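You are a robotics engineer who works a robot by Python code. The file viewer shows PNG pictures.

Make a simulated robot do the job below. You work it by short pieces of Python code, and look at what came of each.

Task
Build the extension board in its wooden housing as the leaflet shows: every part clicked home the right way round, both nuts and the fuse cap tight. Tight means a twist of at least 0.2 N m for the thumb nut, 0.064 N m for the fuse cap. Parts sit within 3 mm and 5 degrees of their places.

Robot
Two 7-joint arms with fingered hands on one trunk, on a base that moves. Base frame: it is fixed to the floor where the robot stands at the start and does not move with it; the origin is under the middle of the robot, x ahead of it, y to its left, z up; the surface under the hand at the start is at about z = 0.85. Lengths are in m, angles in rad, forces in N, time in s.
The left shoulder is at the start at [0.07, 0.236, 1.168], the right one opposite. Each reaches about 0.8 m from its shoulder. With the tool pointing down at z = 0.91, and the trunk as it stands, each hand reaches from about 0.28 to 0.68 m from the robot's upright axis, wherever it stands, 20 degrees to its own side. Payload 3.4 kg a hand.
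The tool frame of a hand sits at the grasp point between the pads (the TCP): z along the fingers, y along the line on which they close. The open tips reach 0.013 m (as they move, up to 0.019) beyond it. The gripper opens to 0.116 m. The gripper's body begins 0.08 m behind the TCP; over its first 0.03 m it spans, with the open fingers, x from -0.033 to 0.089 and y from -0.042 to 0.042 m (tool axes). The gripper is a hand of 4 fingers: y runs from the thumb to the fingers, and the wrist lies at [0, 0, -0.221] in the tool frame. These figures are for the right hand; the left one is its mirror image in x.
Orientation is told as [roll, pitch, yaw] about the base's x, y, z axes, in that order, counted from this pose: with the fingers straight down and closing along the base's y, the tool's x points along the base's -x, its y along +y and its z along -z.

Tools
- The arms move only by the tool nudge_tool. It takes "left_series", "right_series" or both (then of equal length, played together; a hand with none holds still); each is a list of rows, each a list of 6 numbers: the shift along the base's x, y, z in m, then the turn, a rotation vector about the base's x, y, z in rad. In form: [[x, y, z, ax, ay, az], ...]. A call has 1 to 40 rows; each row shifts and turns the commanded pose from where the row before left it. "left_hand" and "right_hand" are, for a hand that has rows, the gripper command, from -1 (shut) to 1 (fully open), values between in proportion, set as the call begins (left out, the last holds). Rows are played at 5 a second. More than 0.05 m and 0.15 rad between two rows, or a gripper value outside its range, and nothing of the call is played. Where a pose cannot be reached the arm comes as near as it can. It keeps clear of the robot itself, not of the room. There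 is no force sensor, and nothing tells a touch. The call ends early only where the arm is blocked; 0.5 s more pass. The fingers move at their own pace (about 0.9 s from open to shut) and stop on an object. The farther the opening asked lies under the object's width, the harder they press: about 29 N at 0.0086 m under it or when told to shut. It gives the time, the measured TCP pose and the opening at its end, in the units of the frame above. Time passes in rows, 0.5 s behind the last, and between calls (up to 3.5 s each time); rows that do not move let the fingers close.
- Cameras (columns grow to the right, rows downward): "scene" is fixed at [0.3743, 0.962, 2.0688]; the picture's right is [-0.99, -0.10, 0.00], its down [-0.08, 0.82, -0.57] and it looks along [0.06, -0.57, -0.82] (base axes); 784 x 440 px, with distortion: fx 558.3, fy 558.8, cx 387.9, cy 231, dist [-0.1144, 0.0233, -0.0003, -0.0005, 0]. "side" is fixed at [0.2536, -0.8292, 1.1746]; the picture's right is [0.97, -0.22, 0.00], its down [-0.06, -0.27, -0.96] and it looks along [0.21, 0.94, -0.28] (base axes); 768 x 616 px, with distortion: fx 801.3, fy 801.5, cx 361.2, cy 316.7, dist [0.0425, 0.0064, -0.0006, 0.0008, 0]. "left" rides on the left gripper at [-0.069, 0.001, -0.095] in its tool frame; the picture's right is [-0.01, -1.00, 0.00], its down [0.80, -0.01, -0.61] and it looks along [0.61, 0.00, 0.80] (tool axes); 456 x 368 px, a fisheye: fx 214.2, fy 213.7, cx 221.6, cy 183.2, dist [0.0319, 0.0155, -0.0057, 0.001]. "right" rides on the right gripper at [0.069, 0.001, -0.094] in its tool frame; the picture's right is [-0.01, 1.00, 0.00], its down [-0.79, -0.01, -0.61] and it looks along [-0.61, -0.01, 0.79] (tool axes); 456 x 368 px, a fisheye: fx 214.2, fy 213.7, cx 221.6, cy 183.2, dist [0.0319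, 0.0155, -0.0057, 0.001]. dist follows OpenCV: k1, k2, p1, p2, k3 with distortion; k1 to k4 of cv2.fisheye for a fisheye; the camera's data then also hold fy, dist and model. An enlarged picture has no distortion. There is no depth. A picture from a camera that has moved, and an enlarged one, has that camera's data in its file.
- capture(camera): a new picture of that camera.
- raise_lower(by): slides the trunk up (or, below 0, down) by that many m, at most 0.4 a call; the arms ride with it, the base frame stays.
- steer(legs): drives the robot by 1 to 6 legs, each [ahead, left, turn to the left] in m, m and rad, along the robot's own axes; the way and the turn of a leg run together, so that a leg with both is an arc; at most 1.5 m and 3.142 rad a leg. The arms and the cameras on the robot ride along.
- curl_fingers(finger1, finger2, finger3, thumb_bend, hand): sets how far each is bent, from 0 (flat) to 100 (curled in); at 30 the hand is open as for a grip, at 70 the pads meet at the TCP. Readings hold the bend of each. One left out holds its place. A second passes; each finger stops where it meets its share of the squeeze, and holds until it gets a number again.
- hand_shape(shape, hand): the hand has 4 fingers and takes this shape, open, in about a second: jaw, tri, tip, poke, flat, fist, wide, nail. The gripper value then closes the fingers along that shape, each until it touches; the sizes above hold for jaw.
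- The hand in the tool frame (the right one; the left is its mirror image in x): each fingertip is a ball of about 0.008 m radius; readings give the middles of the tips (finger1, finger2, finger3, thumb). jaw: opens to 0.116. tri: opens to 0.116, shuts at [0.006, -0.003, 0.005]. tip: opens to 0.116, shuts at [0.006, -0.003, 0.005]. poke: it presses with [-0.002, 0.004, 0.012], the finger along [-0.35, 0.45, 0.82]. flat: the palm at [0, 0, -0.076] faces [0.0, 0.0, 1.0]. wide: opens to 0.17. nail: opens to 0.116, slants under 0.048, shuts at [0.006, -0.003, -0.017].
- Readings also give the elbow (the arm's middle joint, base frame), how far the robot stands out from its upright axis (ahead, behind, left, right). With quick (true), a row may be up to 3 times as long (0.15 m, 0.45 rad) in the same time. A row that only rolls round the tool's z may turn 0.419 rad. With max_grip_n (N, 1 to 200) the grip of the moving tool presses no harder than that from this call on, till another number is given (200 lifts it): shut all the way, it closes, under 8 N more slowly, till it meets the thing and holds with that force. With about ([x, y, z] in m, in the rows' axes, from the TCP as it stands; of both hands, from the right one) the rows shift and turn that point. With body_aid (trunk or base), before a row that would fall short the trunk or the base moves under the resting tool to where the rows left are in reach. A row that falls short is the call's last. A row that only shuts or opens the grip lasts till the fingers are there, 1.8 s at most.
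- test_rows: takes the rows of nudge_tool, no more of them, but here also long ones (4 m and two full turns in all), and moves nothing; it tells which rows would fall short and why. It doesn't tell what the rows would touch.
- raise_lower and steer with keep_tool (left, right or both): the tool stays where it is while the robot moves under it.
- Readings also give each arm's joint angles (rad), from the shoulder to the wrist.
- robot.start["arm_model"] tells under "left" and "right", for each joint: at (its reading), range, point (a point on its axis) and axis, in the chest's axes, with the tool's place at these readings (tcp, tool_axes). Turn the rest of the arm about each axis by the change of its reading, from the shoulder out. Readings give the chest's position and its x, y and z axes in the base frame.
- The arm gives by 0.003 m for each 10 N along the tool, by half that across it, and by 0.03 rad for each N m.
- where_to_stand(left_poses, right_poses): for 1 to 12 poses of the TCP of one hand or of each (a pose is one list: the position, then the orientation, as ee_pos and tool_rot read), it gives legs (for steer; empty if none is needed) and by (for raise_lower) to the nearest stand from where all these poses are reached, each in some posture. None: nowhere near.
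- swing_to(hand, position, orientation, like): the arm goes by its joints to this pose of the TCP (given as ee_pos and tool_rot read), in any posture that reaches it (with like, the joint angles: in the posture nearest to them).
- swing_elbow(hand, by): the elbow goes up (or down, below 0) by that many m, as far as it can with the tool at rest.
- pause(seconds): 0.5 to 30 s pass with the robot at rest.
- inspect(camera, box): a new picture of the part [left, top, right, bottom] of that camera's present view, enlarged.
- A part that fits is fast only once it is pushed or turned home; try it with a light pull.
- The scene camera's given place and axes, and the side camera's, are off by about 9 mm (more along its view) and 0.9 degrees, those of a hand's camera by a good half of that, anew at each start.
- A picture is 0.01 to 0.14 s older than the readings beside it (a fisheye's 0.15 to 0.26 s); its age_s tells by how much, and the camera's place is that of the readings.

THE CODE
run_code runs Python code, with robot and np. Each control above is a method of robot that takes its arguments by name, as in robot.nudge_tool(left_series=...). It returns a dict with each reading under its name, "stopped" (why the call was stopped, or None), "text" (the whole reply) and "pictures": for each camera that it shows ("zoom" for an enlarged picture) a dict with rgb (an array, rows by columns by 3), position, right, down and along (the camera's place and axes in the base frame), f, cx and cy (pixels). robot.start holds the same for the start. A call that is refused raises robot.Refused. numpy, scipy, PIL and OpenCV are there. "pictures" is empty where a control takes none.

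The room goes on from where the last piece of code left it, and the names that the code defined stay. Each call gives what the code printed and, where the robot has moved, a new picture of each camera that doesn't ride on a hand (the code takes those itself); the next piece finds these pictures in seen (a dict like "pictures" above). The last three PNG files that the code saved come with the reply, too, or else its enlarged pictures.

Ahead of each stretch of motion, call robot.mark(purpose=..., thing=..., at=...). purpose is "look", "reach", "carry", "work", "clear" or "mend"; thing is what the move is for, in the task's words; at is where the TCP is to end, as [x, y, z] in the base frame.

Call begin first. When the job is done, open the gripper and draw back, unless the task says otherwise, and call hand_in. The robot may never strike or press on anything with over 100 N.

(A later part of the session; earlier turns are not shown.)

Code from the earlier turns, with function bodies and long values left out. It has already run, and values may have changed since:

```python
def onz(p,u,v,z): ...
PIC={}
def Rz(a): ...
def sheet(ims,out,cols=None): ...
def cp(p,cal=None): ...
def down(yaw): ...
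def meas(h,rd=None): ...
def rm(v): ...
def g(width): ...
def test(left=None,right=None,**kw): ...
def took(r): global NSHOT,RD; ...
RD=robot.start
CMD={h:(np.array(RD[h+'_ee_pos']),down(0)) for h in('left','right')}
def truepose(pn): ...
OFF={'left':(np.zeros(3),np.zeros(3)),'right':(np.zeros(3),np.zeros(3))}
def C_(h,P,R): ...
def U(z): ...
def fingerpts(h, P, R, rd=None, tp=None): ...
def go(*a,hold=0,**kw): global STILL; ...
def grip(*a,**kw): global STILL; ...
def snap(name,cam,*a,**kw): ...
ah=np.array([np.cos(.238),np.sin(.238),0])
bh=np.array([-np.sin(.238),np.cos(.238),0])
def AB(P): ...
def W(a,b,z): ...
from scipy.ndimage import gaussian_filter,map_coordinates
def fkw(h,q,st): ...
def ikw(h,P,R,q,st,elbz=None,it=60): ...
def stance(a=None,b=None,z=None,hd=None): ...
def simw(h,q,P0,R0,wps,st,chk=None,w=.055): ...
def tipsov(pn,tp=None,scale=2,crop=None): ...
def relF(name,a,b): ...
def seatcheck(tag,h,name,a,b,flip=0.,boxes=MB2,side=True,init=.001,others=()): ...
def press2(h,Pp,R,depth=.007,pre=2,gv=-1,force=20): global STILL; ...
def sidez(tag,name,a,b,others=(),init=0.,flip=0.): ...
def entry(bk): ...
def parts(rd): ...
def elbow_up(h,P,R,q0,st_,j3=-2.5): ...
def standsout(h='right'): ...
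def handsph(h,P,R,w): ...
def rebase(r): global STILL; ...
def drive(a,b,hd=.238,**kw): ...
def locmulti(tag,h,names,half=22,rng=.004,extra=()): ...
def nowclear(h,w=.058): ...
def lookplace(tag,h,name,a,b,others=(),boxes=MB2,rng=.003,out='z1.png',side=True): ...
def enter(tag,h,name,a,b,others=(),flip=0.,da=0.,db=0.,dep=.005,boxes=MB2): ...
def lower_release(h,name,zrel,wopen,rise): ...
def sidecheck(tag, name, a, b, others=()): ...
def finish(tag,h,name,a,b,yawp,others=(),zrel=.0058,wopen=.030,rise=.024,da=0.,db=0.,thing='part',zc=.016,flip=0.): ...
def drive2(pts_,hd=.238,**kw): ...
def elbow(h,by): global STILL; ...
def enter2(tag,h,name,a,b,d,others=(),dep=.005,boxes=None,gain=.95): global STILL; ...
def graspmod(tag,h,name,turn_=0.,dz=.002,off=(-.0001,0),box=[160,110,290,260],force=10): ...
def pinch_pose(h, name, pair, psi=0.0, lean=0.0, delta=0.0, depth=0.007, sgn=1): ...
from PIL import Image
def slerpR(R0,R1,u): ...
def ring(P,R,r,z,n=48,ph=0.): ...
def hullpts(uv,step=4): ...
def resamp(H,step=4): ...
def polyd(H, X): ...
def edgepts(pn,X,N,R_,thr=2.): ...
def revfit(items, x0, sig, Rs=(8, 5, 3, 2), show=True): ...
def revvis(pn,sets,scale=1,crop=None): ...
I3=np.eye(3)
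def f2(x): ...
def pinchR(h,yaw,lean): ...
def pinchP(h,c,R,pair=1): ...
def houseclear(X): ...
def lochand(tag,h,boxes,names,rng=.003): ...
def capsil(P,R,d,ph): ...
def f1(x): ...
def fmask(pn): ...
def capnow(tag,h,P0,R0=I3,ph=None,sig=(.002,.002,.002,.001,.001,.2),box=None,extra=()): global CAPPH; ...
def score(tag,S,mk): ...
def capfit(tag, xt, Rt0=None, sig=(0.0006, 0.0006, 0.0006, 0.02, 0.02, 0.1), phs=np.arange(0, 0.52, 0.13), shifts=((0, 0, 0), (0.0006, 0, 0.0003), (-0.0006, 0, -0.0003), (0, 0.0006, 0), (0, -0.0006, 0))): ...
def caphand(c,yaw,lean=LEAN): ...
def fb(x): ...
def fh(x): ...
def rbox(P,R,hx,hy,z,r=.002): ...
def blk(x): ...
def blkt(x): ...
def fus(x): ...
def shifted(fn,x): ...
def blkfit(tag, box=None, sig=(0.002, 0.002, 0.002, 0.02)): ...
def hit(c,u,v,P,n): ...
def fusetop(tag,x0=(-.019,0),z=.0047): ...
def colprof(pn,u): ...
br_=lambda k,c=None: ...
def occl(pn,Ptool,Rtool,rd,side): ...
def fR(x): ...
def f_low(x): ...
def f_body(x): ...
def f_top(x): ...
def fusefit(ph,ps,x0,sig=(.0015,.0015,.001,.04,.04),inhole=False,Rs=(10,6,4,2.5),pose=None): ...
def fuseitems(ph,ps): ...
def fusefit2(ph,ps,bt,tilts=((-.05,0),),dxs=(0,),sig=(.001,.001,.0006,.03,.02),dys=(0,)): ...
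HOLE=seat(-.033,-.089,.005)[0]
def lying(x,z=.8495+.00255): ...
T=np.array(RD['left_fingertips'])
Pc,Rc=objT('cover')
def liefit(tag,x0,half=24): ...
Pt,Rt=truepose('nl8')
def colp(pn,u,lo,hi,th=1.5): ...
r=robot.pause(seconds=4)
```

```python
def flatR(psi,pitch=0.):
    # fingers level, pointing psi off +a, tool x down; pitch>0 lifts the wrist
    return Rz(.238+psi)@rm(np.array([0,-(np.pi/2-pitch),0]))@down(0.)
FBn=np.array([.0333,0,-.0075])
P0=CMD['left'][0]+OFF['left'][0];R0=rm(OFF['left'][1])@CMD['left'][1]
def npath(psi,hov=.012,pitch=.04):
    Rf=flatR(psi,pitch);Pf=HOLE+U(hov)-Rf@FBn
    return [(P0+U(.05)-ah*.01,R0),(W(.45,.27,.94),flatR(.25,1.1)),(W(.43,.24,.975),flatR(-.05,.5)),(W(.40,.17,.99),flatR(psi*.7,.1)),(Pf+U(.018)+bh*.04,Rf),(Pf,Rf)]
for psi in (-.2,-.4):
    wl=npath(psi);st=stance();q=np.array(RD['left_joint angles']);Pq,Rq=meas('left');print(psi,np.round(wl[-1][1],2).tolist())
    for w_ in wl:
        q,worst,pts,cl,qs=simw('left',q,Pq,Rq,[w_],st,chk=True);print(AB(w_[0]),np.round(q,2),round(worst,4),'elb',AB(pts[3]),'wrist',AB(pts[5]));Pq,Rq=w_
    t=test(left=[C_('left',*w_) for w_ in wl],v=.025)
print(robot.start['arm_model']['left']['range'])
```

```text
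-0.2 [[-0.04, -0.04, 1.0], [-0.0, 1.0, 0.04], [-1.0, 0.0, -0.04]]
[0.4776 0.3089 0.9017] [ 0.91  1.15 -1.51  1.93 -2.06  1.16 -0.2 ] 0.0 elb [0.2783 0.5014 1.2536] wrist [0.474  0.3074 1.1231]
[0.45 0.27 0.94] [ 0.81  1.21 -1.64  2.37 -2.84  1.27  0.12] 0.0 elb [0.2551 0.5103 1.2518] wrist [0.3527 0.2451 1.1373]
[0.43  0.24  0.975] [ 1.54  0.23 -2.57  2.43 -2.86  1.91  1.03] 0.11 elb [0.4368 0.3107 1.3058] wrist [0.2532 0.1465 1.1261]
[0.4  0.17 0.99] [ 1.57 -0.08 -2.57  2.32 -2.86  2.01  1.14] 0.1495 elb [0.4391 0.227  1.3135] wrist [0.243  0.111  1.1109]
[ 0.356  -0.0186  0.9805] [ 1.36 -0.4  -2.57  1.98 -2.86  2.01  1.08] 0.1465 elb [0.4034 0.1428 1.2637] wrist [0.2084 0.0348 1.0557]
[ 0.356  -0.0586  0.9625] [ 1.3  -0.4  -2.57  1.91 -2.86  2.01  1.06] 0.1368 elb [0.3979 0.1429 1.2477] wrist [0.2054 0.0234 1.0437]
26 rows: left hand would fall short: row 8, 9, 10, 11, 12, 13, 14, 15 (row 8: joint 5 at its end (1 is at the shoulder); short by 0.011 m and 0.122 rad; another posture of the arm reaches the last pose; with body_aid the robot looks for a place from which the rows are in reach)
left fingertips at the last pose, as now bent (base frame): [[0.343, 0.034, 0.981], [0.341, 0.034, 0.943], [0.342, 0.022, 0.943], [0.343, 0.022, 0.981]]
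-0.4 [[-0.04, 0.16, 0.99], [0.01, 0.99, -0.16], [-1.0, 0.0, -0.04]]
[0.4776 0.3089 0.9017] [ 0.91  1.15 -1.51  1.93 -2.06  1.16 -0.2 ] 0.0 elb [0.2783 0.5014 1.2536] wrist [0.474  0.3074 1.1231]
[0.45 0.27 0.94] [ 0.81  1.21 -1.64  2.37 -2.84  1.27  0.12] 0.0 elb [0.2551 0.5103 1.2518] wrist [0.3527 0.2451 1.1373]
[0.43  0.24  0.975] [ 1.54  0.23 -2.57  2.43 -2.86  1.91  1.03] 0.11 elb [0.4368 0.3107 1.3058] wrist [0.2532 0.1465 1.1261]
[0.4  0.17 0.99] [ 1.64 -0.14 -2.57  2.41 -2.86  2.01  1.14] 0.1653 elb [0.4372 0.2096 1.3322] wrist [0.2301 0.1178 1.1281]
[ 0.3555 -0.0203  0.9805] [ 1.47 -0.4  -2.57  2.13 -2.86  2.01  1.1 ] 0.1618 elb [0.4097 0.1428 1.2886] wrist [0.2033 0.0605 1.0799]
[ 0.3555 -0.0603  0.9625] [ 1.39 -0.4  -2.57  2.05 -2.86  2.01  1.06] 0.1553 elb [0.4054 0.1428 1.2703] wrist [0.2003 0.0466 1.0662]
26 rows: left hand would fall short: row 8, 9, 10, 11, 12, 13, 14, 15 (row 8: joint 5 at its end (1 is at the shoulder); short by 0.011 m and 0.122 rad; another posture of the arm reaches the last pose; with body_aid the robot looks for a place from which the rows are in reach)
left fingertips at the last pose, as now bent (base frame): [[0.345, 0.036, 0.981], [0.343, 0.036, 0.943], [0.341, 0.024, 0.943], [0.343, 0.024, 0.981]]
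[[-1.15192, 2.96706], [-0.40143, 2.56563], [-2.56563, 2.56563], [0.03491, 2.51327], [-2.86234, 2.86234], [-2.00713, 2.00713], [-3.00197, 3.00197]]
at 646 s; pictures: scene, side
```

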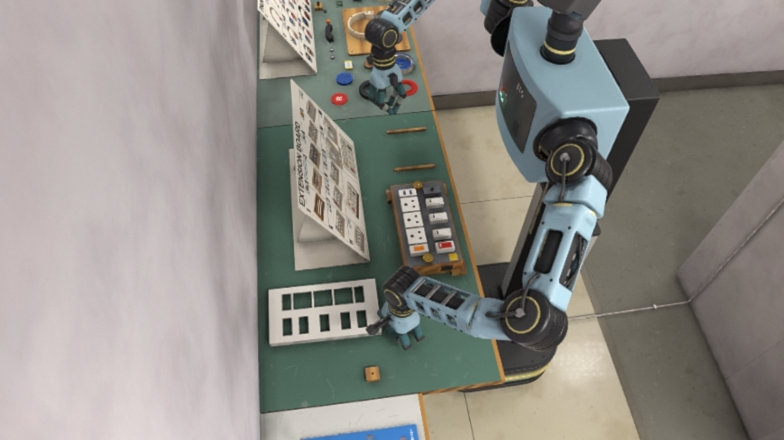

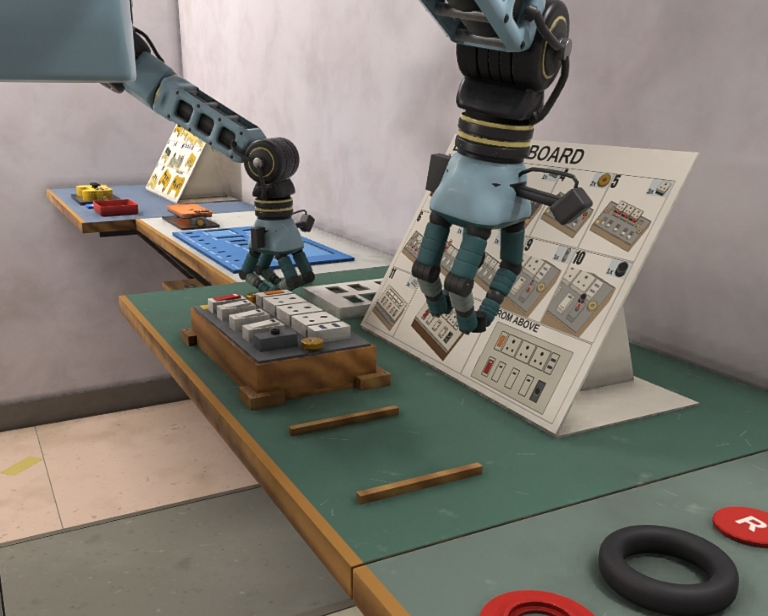

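```python
def npath(psi,hov=.012,pitch=.06,pm=-1.25):
    Rf=flatR(psi,pitch);Pf=HOLE+U(hov)-Rf@FBn
    return [(P0+U(.05)-ah*.01,R0),(W(.46,.30,.93),flatR(-.5,1.25)),(W(.45,.29,.96),flatR(-1.1,.75)),(W(.43,.25,.985),flatR(pm,.25)),(W(.40,.12,.995),flatR((pm+psi)/2,pitch)),(Pf+U(.018)+bh*.03,Rf),(Pf,Rf)]
for psi in (-.6,-.8,-1.):
    wl=npath(psi);st=stance();q=np.array(RD['left_joint angles']);Pq,Rq=meas('left');print(psi)
    for w_ in wl:
        q,worst,pts,cl,qs=simw('left',q,Pq,Rq,[w_],st,chk=True);print(AB(w_[0]),np.round(q,2),round(worst,4),'elb',AB(pts[3]),'wrist',AB(pts[5]));Pq,Rq=w_
    t=test(left=[C_('left',*w_) for w_ in wl],v=.025)
```

```text
-0.6
[0.4776 0.3089 0.9017] [ 0.91  1.15 -1.51  1.93 -2.06  1.16 -0.2 ] 0.0 elb [0.2783 0.5014 1.2536] wrist [0.474  0.3074 1.1231]
[0.46 0.3  0.93] [ 0.9   1.41 -1.61  2.21 -2.3   0.81 -1.03] 0.0 elb [0.2224 0.5298 1.2928] wrist [0.3987 0.3335 1.1401]
[0.45 0.29 0.96] [ 1.79  1.65 -2.57  2.08 -0.93  0.4  -3.  ] 0.0099 elb [0.1668 0.5378 1.3128] wrist [0.3756 0.4291 1.1191]
[0.43  0.25  0.985] [ 2.36  2.57 -2.57  2.12 -1.18  1.33 -3.  ] 0.1164 elb [0.0293 0.4262 1.1632] wrist [0.3286 0.4792 1.1391]
[0.4   0.12  0.995] [ 1.06  1.04 -2.45  2.07 -1.78 -1.02 -2.22] 0.1564 elb [0.2917 0.4903 1.2423] wrist [0.267  0.2965 1.0082]
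[ 0.3551 -0.0322  0.9803] [ 0.52  0.42 -2.11  1.9  -1.3  -1.39 -2.87] 0.0 elb [0.2839 0.3539 1.1046] wrist [0.1728 0.0926 0.9935]
[ 0.3551 -0.0622  0.9623] [ 0.48  0.31 -2.08  1.75 -1.28 -1.38 -2.84] 0.0 elb [0.2787 0.3234 1.0926] wrist [0.1728 0.0626 0.9755]
34 rows: left hand would fall short: row 18, 19, 20, 25 (row 18: joint 7 at its end (1 is at the shoulder); short by 0.004 m and 0.052 rad; another posture of the arm reaches the last pose; with body_aid the robot looks for a place from which the rows are in reach)
left fingertips at the last pose, as now bent (base frame): [[0.347, 0.037, 0.981], [0.345, 0.038, 0.944], [0.341, 0.027, 0.944], [0.343, 0.025, 0.981]]
-0.8
[0.4776 0.3089 0.9017] [ 0.91  1.15 -1.51  1.93 -2.06  1.16 -0.2 ] 0.0 elb [0.2783 0.5014 1.2536] wrist [0.474  0.3074 1.1231]
[0.46 0.3  0.93] [ 0.9   1.41 -1.61  2.21 -2.3   0.81 -1.03] 0.0 elb [0.2224 0.5298 1.2928] wrist [0.3987 0.3335 1.1401]
[0.45 0.29 0.96] [ 1.79  1.65 -2.57  2.08 -0.93  0.4  -3.  ] 0.0099 elb [0.1668 0.5378 1.3128] wrist [0.3756 0.4291 1.1191]
[0.43  0.25  0.985] [ 2.36  2.57 -2.57  2.12 -1.18  1.33 -3.  ] 0.1164 elb [0.0293 0.4262 1.1632] wrist [0.3286 0.4792 1.1391]
[0.4   0.12  0.995] [ 1.02  1.1  -2.35  2.04 -1.97 -0.9  -2.06] 0.1569 elb [0.2776 0.4991 1.2464] wrist [0.2853 0.3089 1.0082]
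[ 0.3539 -0.0337  0.9803] [ 0.55  0.56 -2.07  1.95 -1.41 -1.12 -2.79] 0.0 elb [0.2846 0.3884 1.1215] wrist [0.2    0.1249 0.9935]
[ 0.3539 -0.0637  0.9623] [ 0.51  0.44 -2.04  1.82 -1.39 -1.11 -2.78] 0.0 elb [0.283  0.3578 1.1057] wrist [0.2    0.0949 0.9755]
34 rows: left hand would fall short: row 18, 19, 20, 25 (row 18: joint 7 at its end (1 is at the shoulder); short by 0.004 m and 0.052 rad; another posture of the arm reaches the last pose; with body_aid the robot looks for a place from which the rows are in reach)
left fingertips at the last pose, as now bent (base frame): [[0.349, 0.038, 0.981], [0.347, 0.039, 0.944], [0.34, 0.029, 0.944], [0.343, 0.028, 0.981]]
-1.0
[0.4776 0.3089 0.9017] [ 0.91  1.15 -1.51  1.93 -2.06  1.16 -0.2 ] 0.0 elb [0.2783 0.5014 1.2536] wrist [0.474  0.3074 1.1231]
[0.46 0.3  0.93] [ 0.9   1.41 -1.61  2.21 -2.3   0.81 -1.03] 0.0 elb [0.2224 0.5298 1.2928] wrist [0.3987 0.3335 1.1401]
[0.45 0.29 0.96] [ 1.79  1.65 -2.57  2.08 -0.93  0.4  -3.  ] 0.0099 elb [0.1668 0.5378 1.3128] wrist [0.3756 0.4291 1.1191]
[0.43  0.25  0.985] [ 2.36  2.57 -2.57  2.12 -1.18  1.33 -3.  ] 0.1164 elb [0.0293 0.4262 1.1632] wrist [0.3286 0.4792 1.1391]
[0.4   0.12  0.995] [ 1.17  1.05 -2.49  2.   -2.03 -0.92 -1.95] 0.1581 elb [0.2975 0.4933 1.2586] wrist [0.3048 0.3194 1.0082]
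[ 0.3524 -0.0348  0.9803] [ 0.72  0.61 -2.17  1.97 -1.47 -0.96 -2.64] 0.0 elb [0.3138 0.4009 1.1486] wrist [0.2331 0.1512 0.9935]
[ 0.3524 -0.0648  0.9623] [ 0.67  0.49 -2.13  1.85 -1.44 -0.97 -2.64] 0.0 elb [0.314  0.371  1.1303] wrist [0.2331 0.1212 0.9755]
34 rows: left hand would fall short: row 18, 19, 20, 25 (row 18: joint 7 at its end (1 is at the shoulder); short by 0.005 m and 0.052 rad; another posture of the arm reaches the last pose; with body_aid the robot looks for a place from which the rows are in reach)
left fingertips at the last pose, as now bent (base frame): [[0.351, 0.038, 0.982], [0.349, 0.04, 0.944], [0.34, 0.031, 0.944], [0.343, 0.029, 0.982]]
at 646 s; pictures: scene, side
```

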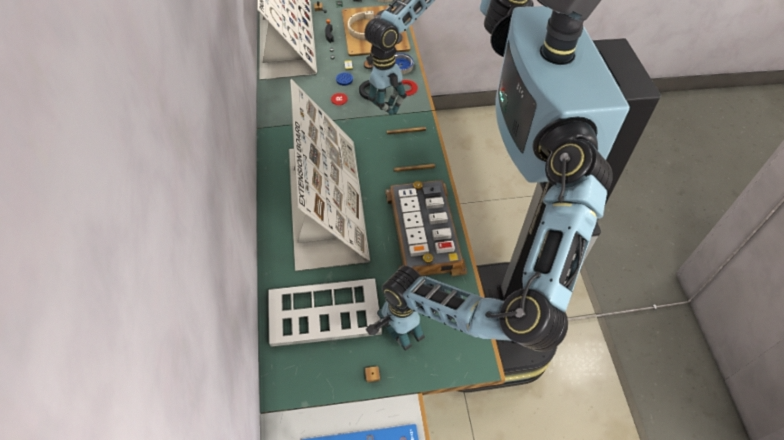

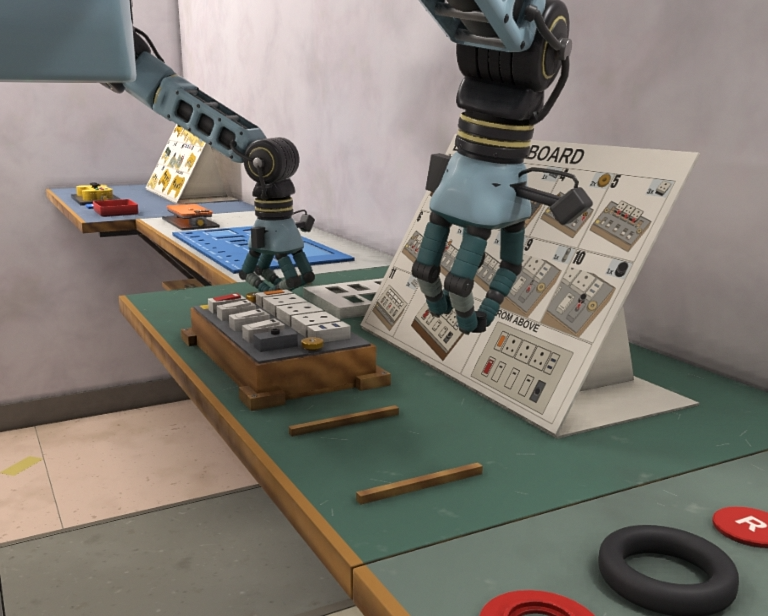

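```python
st=stance();q0=np.array(RD['left_joint angles'])
def jplan(psi,pitch=.06,hov=.012,mid=(.43,.25,.985),n=14,qg=(.55,.56,-2.07,1.95,-1.41,-1.12,-2.79)):
    Rf=flatR(psi,pitch);Pf=HOLE+U(hov)-Rf@FBn
    qa,e,_,_=ikw('left',P0+U(.06),R0,q0,st,it=40)
    qb,e,pts,_=ikw('left',Pf+U(.025)+bh*.10+ah*.03,flatR(psi-.1,pitch),np.array(qg),st,it=60)
    out=[]
    for u in np.linspace(0,1,n+1):
        q=qa+(qb-qa)*u;p,r,pts,ax=fkw('left',q,st);out.append((p,r,q,pts))
    return out,(Pf,Rf)
for psi in(-.8,-1.):
    out,(Pf,Rf)=jplan(psi)
    for p,r,q,pts in out[::2]: print(AB(p),np.round(q,2),'z',np.round(AB(r[:,2]),2),'x',np.round(AB(r[:,0]),2),'elb',AB(pts[3]),'wrist',AB(pts[5]))
    q=out[-1][2];q,e,pts,_=ikw('left',Pf-U(.017),Rf,q,st,it=60);print('final',np.round(q,2),e)
    wl=[(p,r) for p,r,_,_ in out]+[(Pf+U(.018)+bh*.03,Rf),(Pf,Rf),(Pf-U(.017),Rf)]
    t=test(left=[C_('left',*w_) for w_ in wl],v=.025)
```

```text
[0.4876 0.3089 0.9117] [ 0.93  1.14 -1.5   1.92 -2.03  1.19 -0.22] z [ 0.02  0.01 -1.  ] x [-0.88 -0.47 -0.02] elb [0.2822 0.5003 1.2557] wrist [0.484  0.3074 1.1331]
[0.4699 0.2271 0.8889] [ 0.91  1.09 -1.59  1.94 -1.96  0.88 -0.55] z [ 0.05 -0.27 -0.96] x [-0.99 -0.13 -0.02] elb [0.2864 0.494  1.2444] wrist [0.4587 0.2867 1.1018]
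[0.447  0.1529 0.8859] [ 0.88  1.05 -1.69  1.96 -1.9   0.57 -0.88] z [ 0.08 -0.52 -0.85] x [-0.98  0.13 -0.17] elb [0.2898 0.4874 1.2332] wrist [0.4293 0.2677 1.0743]
[0.4244 0.0924 0.8988] [ 0.86  1.01 -1.78  1.97 -1.84  0.26 -1.21] z [ 0.13 -0.72 -0.69] x [-0.88  0.24 -0.42] elb [0.2922 0.4805 1.2222] wrist [0.3966 0.2508 1.0509]
[0.4064 0.0497 0.9215] [ 0.83  0.96 -1.88  1.99 -1.77 -0.05 -1.54] z [ 0.2  -0.84 -0.5 ] x [-0.72  0.22 -0.66] elb [0.2939 0.4734 1.2113] wrist [0.3612 0.2363 1.0317]
[0.3945 0.0265 0.9474] [ 0.81  0.92 -1.97  2.01 -1.71 -0.36 -1.86] z [ 0.32 -0.89 -0.31] x [-0.51  0.12 -0.85] elb [0.2948 0.4661 1.2007] wrist [0.3239 0.2245 1.017 ]
[0.388  0.0226 0.9706] [ 0.78  0.88 -2.07  2.03 -1.64 -0.67 -2.19] z [ 0.46 -0.87 -0.16] x [-0.27  0.04 -0.96] elb [0.2949 0.4586 1.1904] wrist [0.2855 0.2155 1.0066]
[0.3839 0.0363 0.9873] [ 0.76  0.84 -2.17  2.05 -1.58 -0.98 -2.52] z [ 0.62 -0.78 -0.06] x [-0.04  0.05 -1.  ] elb [0.2944 0.451  1.1804] wrist [0.2466 0.2095 1.0005]
final [ 0.5   0.42 -2.05  1.74 -1.42 -1.12 -2.72] 1.0500813809560176e-08
28 rows: every row is in reach
left fingertips at the last pose, as now bent (base frame): [[0.349, 0.038, 0.965], [0.347, 0.039, 0.927], [0.34, 0.029, 0.927], [0.343, 0.028, 0.965]]
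[0.4876 0.3089 0.9117] [ 0.93  1.14 -1.5   1.92 -2.03  1.19 -0.22] z [ 0.02  0.01 -1.  ] x [-0.88 -0.47 -0.02] elb [0.2822 0.5003 1.2557] wrist [0.484  0.3074 1.1331]
[0.477  0.238  0.8901] [ 0.93  1.1  -1.61  1.93 -1.99  0.9  -0.52] z [ 0.07 -0.23 -0.97] x [-0.99 -0.15 -0.03] elb [0.2874 0.4946 1.2473] wrist [0.4622 0.2893 1.1049]
[0.46  0.172 0.884] [ 0.93  1.06 -1.71  1.95 -1.95  0.61 -0.81] z [ 0.1  -0.46 -0.88] x [-0.98  0.11 -0.17] elb [0.2922 0.4888 1.2393] wrist [0.4371 0.2732 1.0796]
[0.4401 0.1157 0.8917] [ 0.92  1.02 -1.82  1.96 -1.92  0.32 -1.1 ] z [ 0.14 -0.65 -0.75] x [-0.88  0.27 -0.39] elb [0.2965 0.4827 1.2315] wrist [0.4093 0.2593 1.0574]
[0.4205 0.0724 0.9099] [ 0.92  0.98 -1.92  1.98 -1.88  0.03 -1.4 ] z [ 0.19 -0.79 -0.58] x [-0.72  0.29 -0.63] elb [0.3004 0.4766 1.224 ] wrist [0.3793 0.248  1.0383]
[0.4038 0.0443 0.9345] [ 0.91  0.94 -2.03  1.99 -1.84 -0.25 -1.69] z [ 0.25 -0.88 -0.4 ] x [-0.51  0.23 -0.83] elb [0.3039 0.4703 1.2169] wrist [0.3478 0.2396 1.0225]
[0.3911 0.032  0.9615] [ 0.91  0.9  -2.13  2.   -1.81 -0.54 -1.99] z [ 0.34 -0.91 -0.22] x [-0.27  0.12 -0.95] elb [0.3072 0.464  1.2102] wrist [0.3152 0.2343 1.0099]
[0.3824 0.0352 0.9873] [ 0.91  0.86 -2.24  2.02 -1.77 -0.83 -2.28] z [ 0.45 -0.89 -0.06] x [-0.03  0.05 -1.  ] elb [0.3101 0.4577 1.2038] wrist [0.2822 0.2322 1.0005]
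final [ 0.6   0.49 -2.08  1.77 -1.52 -0.93 -2.59] 3.025030648257101e-08
27 rows: every row is in reach
left fingertips at the last pose, as now bent (base frame): [[0.351, 0.038, 0.965], [0.349, 0.04, 0.927], [0.341, 0.031, 0.927], [0.343, 0.029, 0.965]]
at 646 s; pictures: scene, side
```

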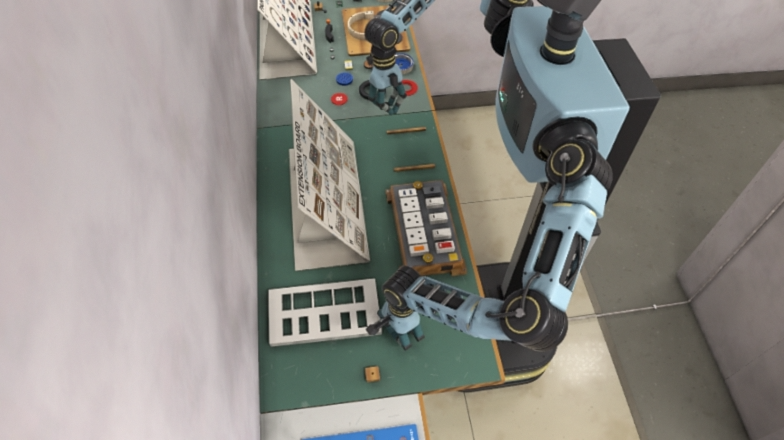

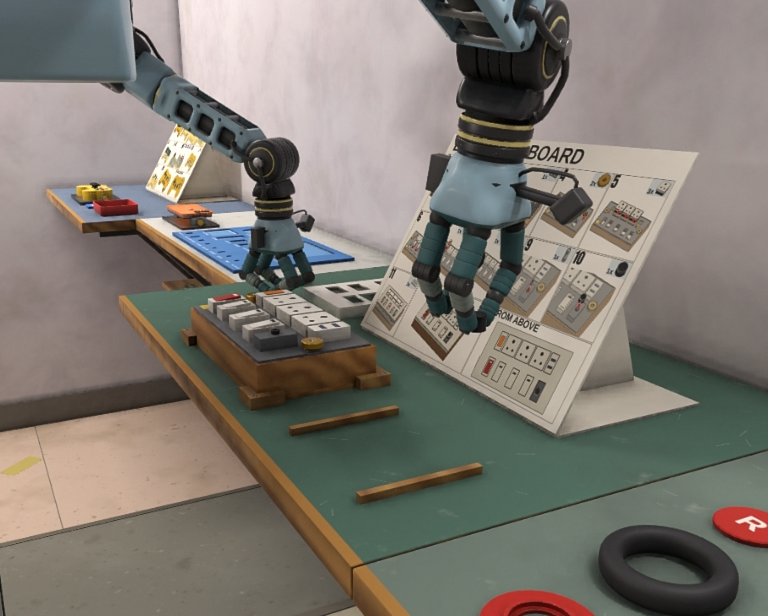

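```python
grip('left',-1,force=10,rows=3);print(RD['left_fingertips'])
snap('nl13','left',box=[190,180,255,245]);print(colp('nl13',211,140,250))
sheet([np.asarray(Image.fromarray(br_(k)[130:270,140:280]).resize((520,520),Image.BICUBIC)) for k in('nl12','nl13')],'z1.png')
def posik(q,P,st):
    q=q.copy()
    for _ in range(30):
        p=fkw('left',q,st)[0];J=np.stack([(fkw('left',q+np.eye(7)[i]*1e-4,st)[0]-p)/1e-4 for i in range(4)],1);q[:4]+=J.T@np.linalg.solve(J@J.T+1e-6*I3,P-p)
    return q
def levelpath(Pend,psi,pitch,n=12):
    qa,e,_,_=ikw('left',P0+U(.04),R0,q0,st,it=40)
    qb,e,pts,_=ikw('left',Pend,flatR(psi,pitch),np.array([.6,1.3,-1.9,1.9,-1.8,-.9,-2.4]),st,it=80);print('end',np.round(qb,2),e)
    out=[]
    for u in np.linspace(0,1,n+1):
        q=posik(qa+(qb-qa)*u,P0+U(.04)+(Pend-P0-U(.04))*u,st);p,r,pts,ax=fkw('left',q,st);out.append((p,r,q,pts))
    return out
for Pe,ps in((W(.45,.25,.935),-.8),(W(.45,.25,.945),-.6)):
    out=levelpath(Pe,ps,.06)
    for p,r,q,pts in out[::2]: print(AB(p),np.round(q,2),'z',np.round(AB(r[:,2]),2),'x',np.round(AB(r[:,0]),2),'elb',AB(pts[3]),'wrist',AB(pts[5]))
    Rf=flatR(-.85,.06);Pf=HOLE+U(.012)-Rf@FBn
    wl=[(p,r) for p,r,_,_ in out];w2=[(W(.44,.22,.985),out[-1][1]),(W(.385,.04,.99),Rf),(Pf+U(.018)+bh*.02,Rf),(Pf,Rf),(Pf-U(.017),Rf)]
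    t=test(left=[C_('left',*w_) for w_ in wl+w2],v=.025)
```

```text
left t=646.9 [0.4018 0.4163 0.8507] [ 0.    -0.017  0.725] w 0.0 meas-cmd [-0.8 -2.3  4.1] [-11.2   0.8   9.3]
[[-0.0191, 0.0059, -0.0183], [0.0183, 0.006, -0.0185], [0.0184, -0.0059, -0.0178], [-0.0188, -0.0056, -0.0188]]
[(153.0, -2), (161.8, 5), (193.8, 10), (198.2, 2), (204.2, -9), (218.3, -6), (232.5, 2), (237.2, -2)]
end [ 0.64  1.19 -1.97  1.65 -2.12 -1.07 -1.75] 9.291659289358408e-10
[0.4876 0.3089 0.8917] [ 0.91  1.11 -1.52  1.87 -2.05  1.15 -0.23] z [ 0.02  0.01 -1.  ] x [-0.88 -0.47 -0.02] elb [0.2854 0.4957 1.2475] wrist [0.484  0.3074 1.1131]
[0.4813 0.2991 0.8989] [ 0.89  1.29 -1.59  1.99 -2.07  0.78 -0.48] z [ 0.19 -0.2  -0.96] x [-0.96 -0.26 -0.13] elb [0.248  0.5187 1.272 ] wrist [0.4397 0.3441 1.1117]
[0.475  0.2893 0.9062] [ 0.85  1.41 -1.66  2.04 -2.08  0.41 -0.73] z [ 0.34 -0.38 -0.86] x [-0.94 -0.11 -0.32] elb [0.2207 0.5292 1.2876] wrist [0.4005 0.3735 1.0969]
[0.4688 0.2795 0.9134] [ 0.8   1.46 -1.74  2.02 -2.09  0.04 -0.99] z [ 0.47 -0.52 -0.71] x [-0.84 -0.02 -0.54] elb [0.2067 0.5325 1.2926] wrist [0.3649 0.3942 1.0716]
[0.4625 0.2696 0.9206] [ 0.74  1.43 -1.82  1.96 -2.1  -0.33 -1.24] z [ 0.58 -0.62 -0.53] x [-0.66  0.03 -0.75] elb [0.2059 0.5312 1.2848] wrist [0.3338 0.4065 1.0377]
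[0.4563 0.2598 0.9278] [ 0.68  1.34 -1.9   1.83 -2.11 -0.7  -1.5 ] z [ 0.66 -0.68 -0.31] x [-0.39  0.04 -0.92] elb [0.2161 0.5244 1.2633] wrist [0.3096 0.4109 0.9963]
[0.45  0.25  0.935] [ 0.64  1.19 -1.97  1.65 -2.12 -1.07 -1.75] z [ 0.7  -0.72 -0.06] x [-0.04  0.04 -1.  ] elb [0.2338 0.5083 1.2296] wrist [0.2961 0.4086 0.9483]
34 rows: every row is in reach
left fingertips at the last pose, as now bent (base frame): [[0.35, 0.038, 0.964], [0.347, 0.039, 0.926], [0.34, 0.03, 0.926], [0.343, 0.028, 0.964]]
end [ 0.56  1.21 -1.93  1.79 -1.87 -1.11 -1.99] 1.5671122157098906e-05
[0.4876 0.3089 0.8917] [ 0.91  1.11 -1.52  1.87 -2.05  1.15 -0.23] z [ 0.02  0.01 -1.  ] x [-0.88 -0.47 -0.02] elb [0.2854 0.4957 1.2475] wrist [0.484  0.3074 1.1131]
[0.4813 0.2991 0.9006] [ 0.88  1.29 -1.57  1.99 -2.02  0.77 -0.52] z [ 0.18 -0.22 -0.96] x [-0.96 -0.26 -0.12] elb [0.2467 0.5193 1.2728] wrist [0.4416 0.3478 1.1129]
[0.475  0.2893 0.9095] [ 0.83  1.42 -1.64  2.04 -1.99  0.4  -0.81] z [ 0.33 -0.4  -0.85] x [-0.94 -0.12 -0.31] elb [0.2183 0.5299 1.2891] wrist [0.4014 0.3778 1.0986]
[0.4688 0.2795 0.9184] [ 0.77  1.47 -1.71  2.03 -1.96  0.02 -1.11] z [ 0.48 -0.53 -0.7 ] x [-0.84 -0.04 -0.55] elb [0.2034 0.5333 1.2947] wrist [0.3625 0.3958 1.0739]
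[0.4625 0.2696 0.9272] [ 0.69  1.45 -1.78  1.99 -1.93 -0.35 -1.4 ] z [ 0.62 -0.59 -0.52] x [-0.64 -0.01 -0.76] elb [0.2015 0.5322 1.2869] wrist [0.3257 0.4012 1.0413]
[0.4563 0.2598 0.9361] [ 0.62  1.36 -1.86  1.91 -1.9  -0.73 -1.7 ] z [ 0.74 -0.61 -0.3 ] x [-0.37  0.   -0.93] elb [0.2095 0.5258 1.2643] wrist [0.2931 0.394  1.0024]
[0.45  0.25  0.945] [ 0.56  1.21 -1.93  1.79 -1.87 -1.11 -1.99] z [ 0.82 -0.56 -0.06] x [-0.05  0.03 -1.  ] elb [0.224 0.51  1.228] wrist [0.2676 0.3748 0.9582]
33 rows: every row is in reach
left fingertips at the last pose, as now bent (base frame): [[0.35, 0.037, 0.964], [0.347, 0.039, 0.927], [0.34, 0.029, 0.927], [0.343, 0.028, 0.964]]
at 647 s; pictures: scene, side, z1.png
```

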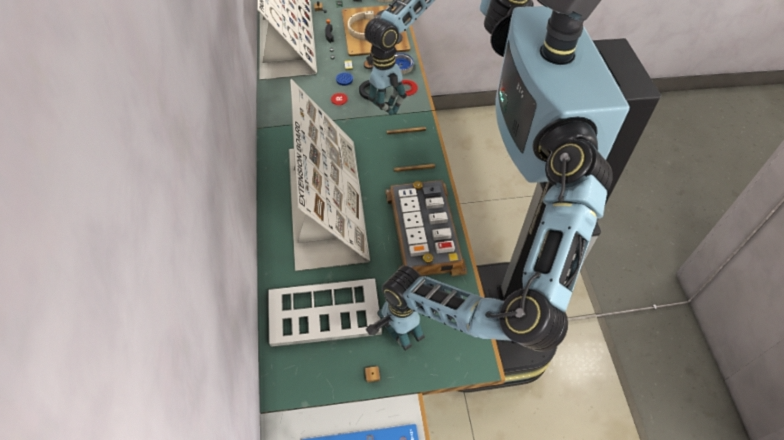

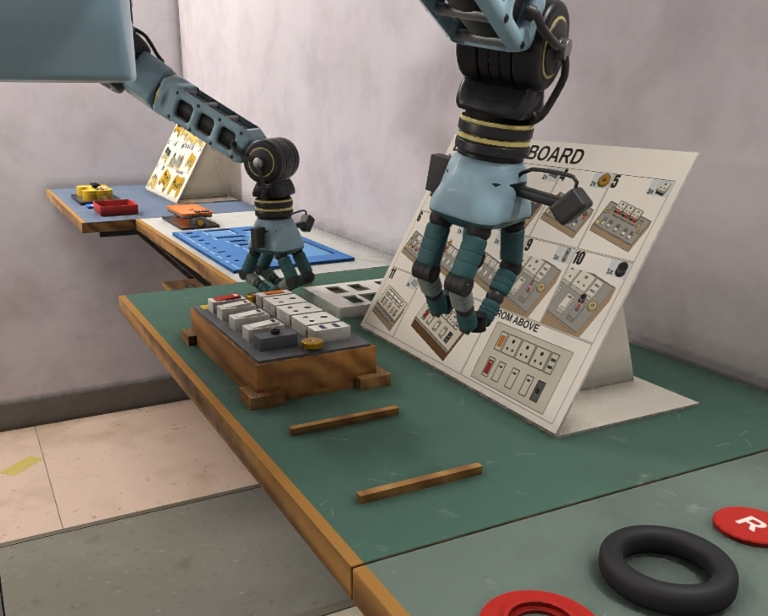

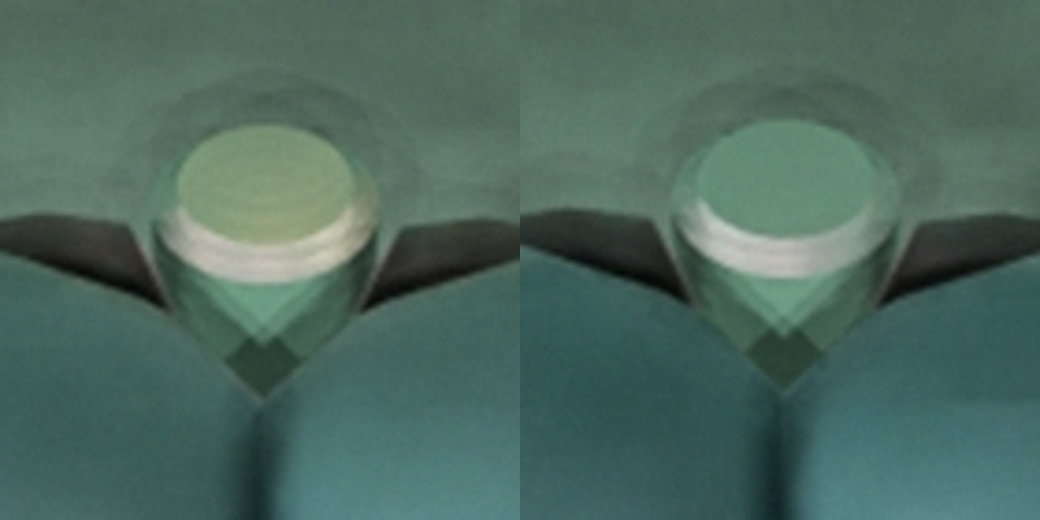

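```python
out=levelpath(W(.45,.25,.945),-.75,.06);wl=[(p,r) for p,r,_,_ in out]
t=test(left=[C_('left',*w_) for w_ in wl],v=.014,w=.09);assert 'every row is in reach' in t
robot.mark(purpose="mend",thing="fuse",at=[float(v) for v in Pf-U(.017)])
go(left=[C_('left',*w_) for w_ in wl],v=.014,w=.09,hold=3)
snap('nl14','left',box=[190,180,255,245]);print(colp('nl14',211,140,250),RD['left_fingertips'])
Pm,Rm=meas('left');snap('nl15','side',Pm+Rm@np.array([.022,0,-.008]),18);snap('nl16','scene',Pm+Rm@np.array([.022,0,-.008]),10)
sheet([br_('nl14'),br_('nl15')],'z1.png');Image.fromarray(br_('nl16')).save('z2.png')
```

```text
end [ 0.62  1.22 -1.95  1.72 -2.06 -1.06 -1.81] 2.6312930256947895e-06
27 rows: every row is in reach
left fingertips at the last pose, as now bent (base frame): [[0.368, 0.365, 0.964], [0.365, 0.366, 0.927], [0.359, 0.356, 0.927], [0.362, 0.354, 0.964]]
  left t=653.1 [0.3794 0.3509 0.9433] [-0.014 -1.494 -0.512] w 0.0 meas-cmd [-0.6 -1.6  3.4] [-4.9 14.6 -6.3]
    q [ 0.78  1.22 -2.13  1.74 -2.02 -1.07 -1.82] elb [0.1112, 0.557, 1.2401]
[(219.4, -2)] [[-0.0192, 0.0046, -0.0166], [0.0187, 0.0037, -0.0196], [0.0185, -0.0046, -0.0187], [-0.0188, -0.0052, -0.0183]]
at 653 s; pictures: scene, side, z1.png, z2.png
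```

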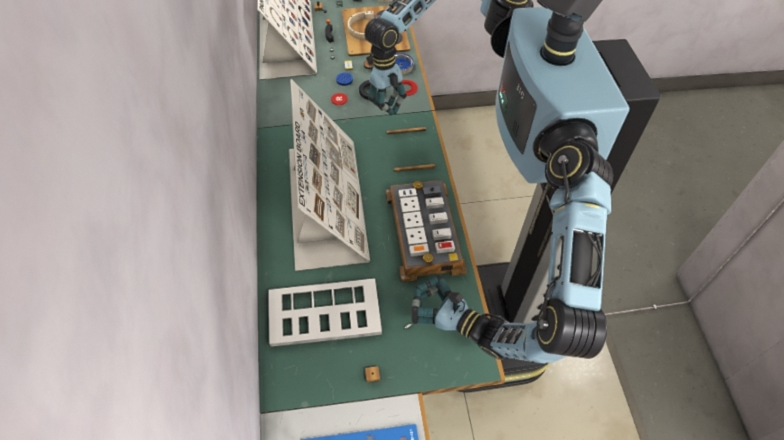

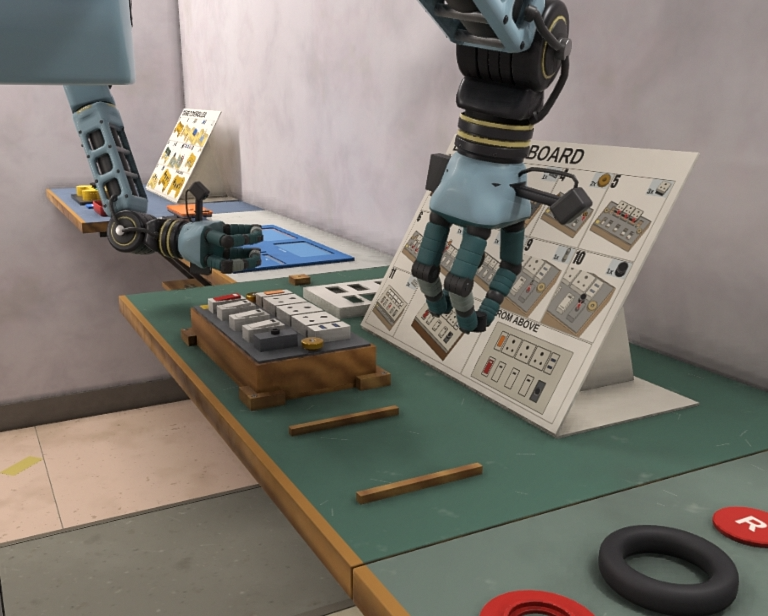

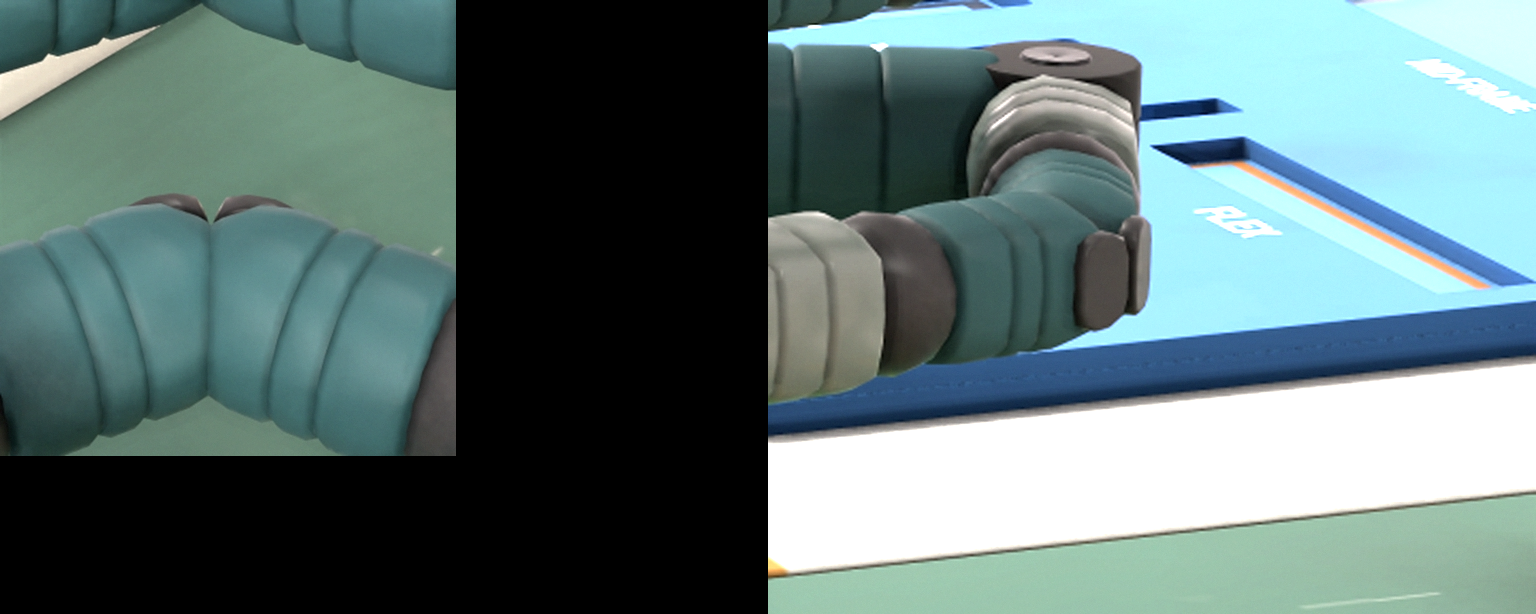

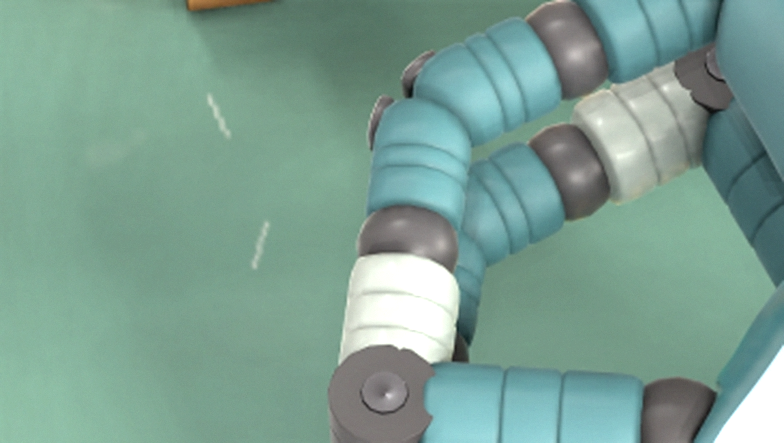

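```python
c=cp(snap('fx0','scene'));Pg=onz(c,409,326,.852);snap('fx1','scene',Pg,14)
a=np.asarray(PIC['fx1']['rgb']).astype(float);m=(a[...,0]>a[...,1]*.93)&(a[...,0]>120);vv,uu=np.nonzero(m[150:300,310:480]);uu=uu+310;vv=vv+150
X=np.c_[uu,vv];mu=X.mean(0);e=np.linalg.svd(X-mu,full_matrices=False)[2][0];c=cp(PIC['fx1']);A=onz(c,*(mu+40*e),.852);B=onz(c,*(mu-40*e),.852)
if (A-B)[0]<0: A,B=B,A
xL=revfit([('fx1',lying,None,1.5)],[*(A+B)[:2]/2,np.arctan2(*(A-B)[1::-1])],[.001,.001,.1],Rs=(8,5,3,2));print(xL,AB([*xL[:2],0]))
Image.fromarray(revvis('fx1',[lying(xL)],3,crop=(270,110,510,330))).save('z1.png')
```

```text
revfit [('fx1', 96, 0.3)] +- [0.03 0.02 2.98]
[0.3833 0.3986 0.646 ] [0.4665 0.297  0.    ]
at 653 s; pictures: z1.png
```

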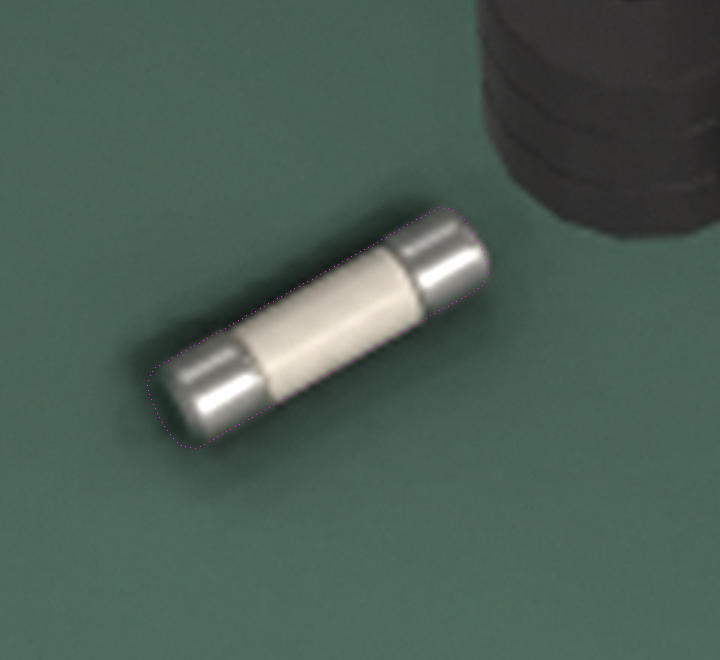

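```python
FC=np.array([xL[0],xL[1],.8495]);RN=down(xL[2])@rm(np.array([0,-.028,0]));PN=FC-RN@np.array([.0226,0,-.0058]);print(AB(PN))
sp=fingerpts('left',PN-U(.001),RN,tp=T);X=(np.array([s[0] for s in sp])-Pc)@Rc;r=np.array([s[1] for s in sp])
print('cover clearance',(np.linalg.norm(np.maximum(np.c_[np.abs(X[:,:2])-[.072,.132],X[:,2]],0),axis=1)-r).min())
wl=[(p,r) for p,r,_,_ in out[-2:0:-1]]+[(PN+U(.04),RN),(PN+U(.012),RN)]
t=test(left=[C_('left',*w_) for w_ in wl],v=.02,w=.13);assert 'every row is in reach' in t
robot.mark(purpose="mend",thing="fuse",at=[float(v) for v in PN])
go(left=[C_('left',*w_) for w_ in wl],lg=g(.015),v=.02,w=.13,hold=3)
ns=lochand('nm1','left',[[260,0,440,190]],['cover'],rng=.004)
xl,im=liefit('nm2',xL,half=32);Image.fromarray(np.clip(im*1.6,0,255).astype(np.uint8)).save('z1.png');print(RD['left_fingertips'])
```

```text
[0.4874 0.306  0.8443]
cover clearance 0.005889486672627871
19 rows: every row is in reach
left fingertips at the last pose, as now bent (base frame): [[0.414, 0.43, 0.873], [0.384, 0.406, 0.874], [0.389, 0.399, 0.874], [0.42, 0.422, 0.874]]
  left t=657.6 [0.4021 0.4143 0.8547] [ 0.002 -0.026  0.651] w 0.015 meas-cmd [-1.  -1.4  3.5] [-11.9   2.2  12.7]
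    q [ 0.98  1.04 -1.68  1.79 -2.08  1.04 -0.26] elb [0.1746, 0.5462, 1.2384]
 fit [0.17]
 true left [0.4013 0.4126 0.8562] [ 0.0014 -0.0225  0.6501] true-cmd [-1.75 -3.12  4.97] [-14.5   4.6  11.8]
  revfit [('nm2', 149, 0.49)] +- [0.01 0.01 1.27]
 fuse in tool [23.24 -0.53  3.62] yaw diff 0 [0.3832 0.3981 0.6505]
[[-0.0196, 0.0158, -0.0173], [0.0184, 0.0152, -0.0179], [0.0189, -0.0156, -0.0185], [-0.0188, -0.0167, -0.0166]]
at 658 s; pictures: scene, side, z1.png
```

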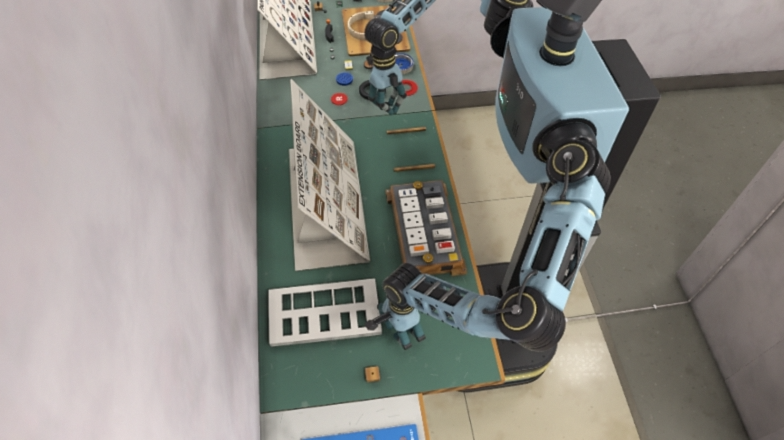

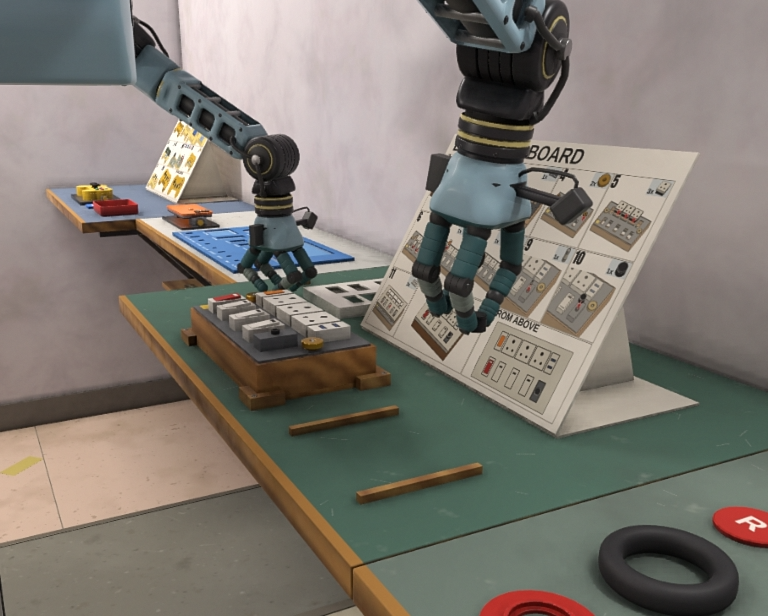

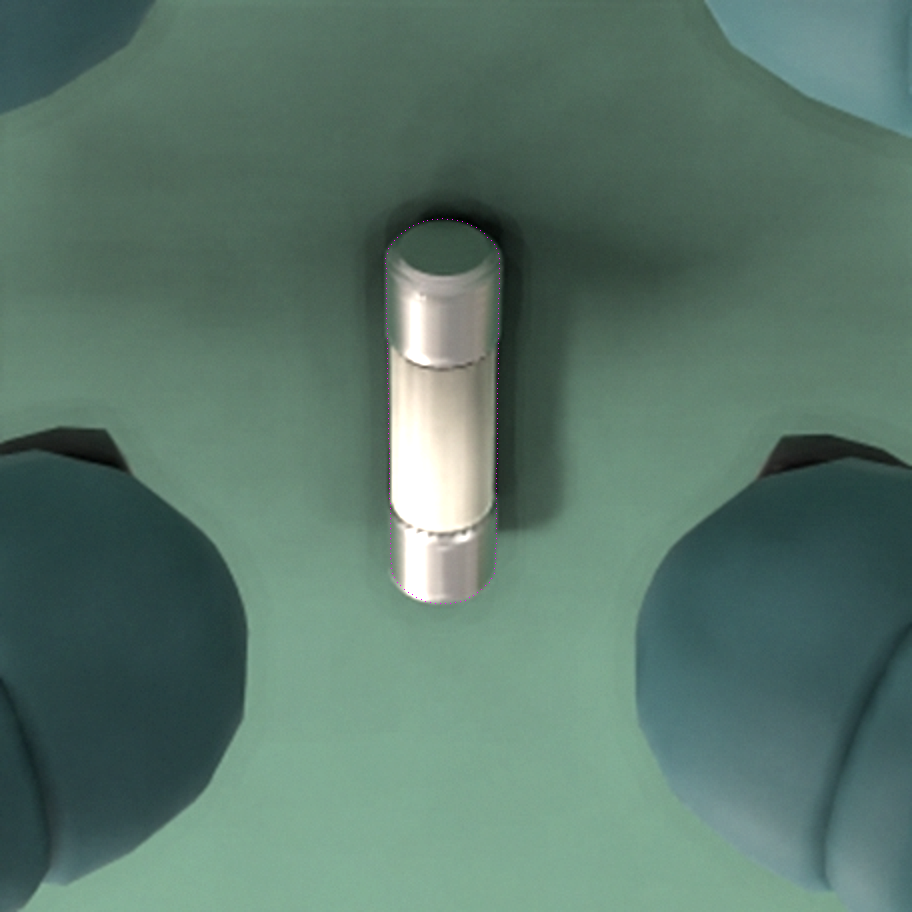

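```python
Pt,Rt=truepose('nm2');z_before=Pt[2]
go(left=[(CMD['left'][0]-U(.0155)+Rt[:,0]*.0003,None)],v=.004,hold=2);print(RD['left_fingertips'])
ns=lochand('nm3','left',[[260,0,440,190]],['cover'],rng=.002);print('went down',(z_before-truepose('nm3a')[0][2])*1000)
xl,im=liefit('nm4',xl,half=32);Image.fromarray(np.clip(im*1.6,0,255).astype(np.uint8)).save('z1.png')
```

```text
left t=659.5 [0.4024 0.4135 0.8419] [ 0.    -0.025  0.652] w 0.0151 meas-cmd [-0.4 -2.   6.2] [-14.1   1.8  13.6]
    q [ 0.96  1.02 -1.69  1.74 -2.09  1.01 -0.26] elb [0.1809, 0.5415, 1.2321]
[[-0.0196, 0.0158, -0.0173], [0.0184, 0.0152, -0.0179], [0.0187, -0.015, -0.0172], [-0.0188, -0.0167, -0.0166]]
 fit [0.22]
 true left [0.4012 0.4126 0.8417] [ 0.0012 -0.0265  0.6508] true-cmd [-1.68 -2.87  5.99] [-12.3   1.3  12.4]
went down 14.488943720574078
  revfit [('nm4', 155, 0.68)] +- [0.01 0.01 1.26]
 fuse in tool [ 22.67  -0.57 -10.95] yaw diff -1 [0.3832 0.3983 0.6493]
at 660 s; pictures: scene, side, z1.png
```

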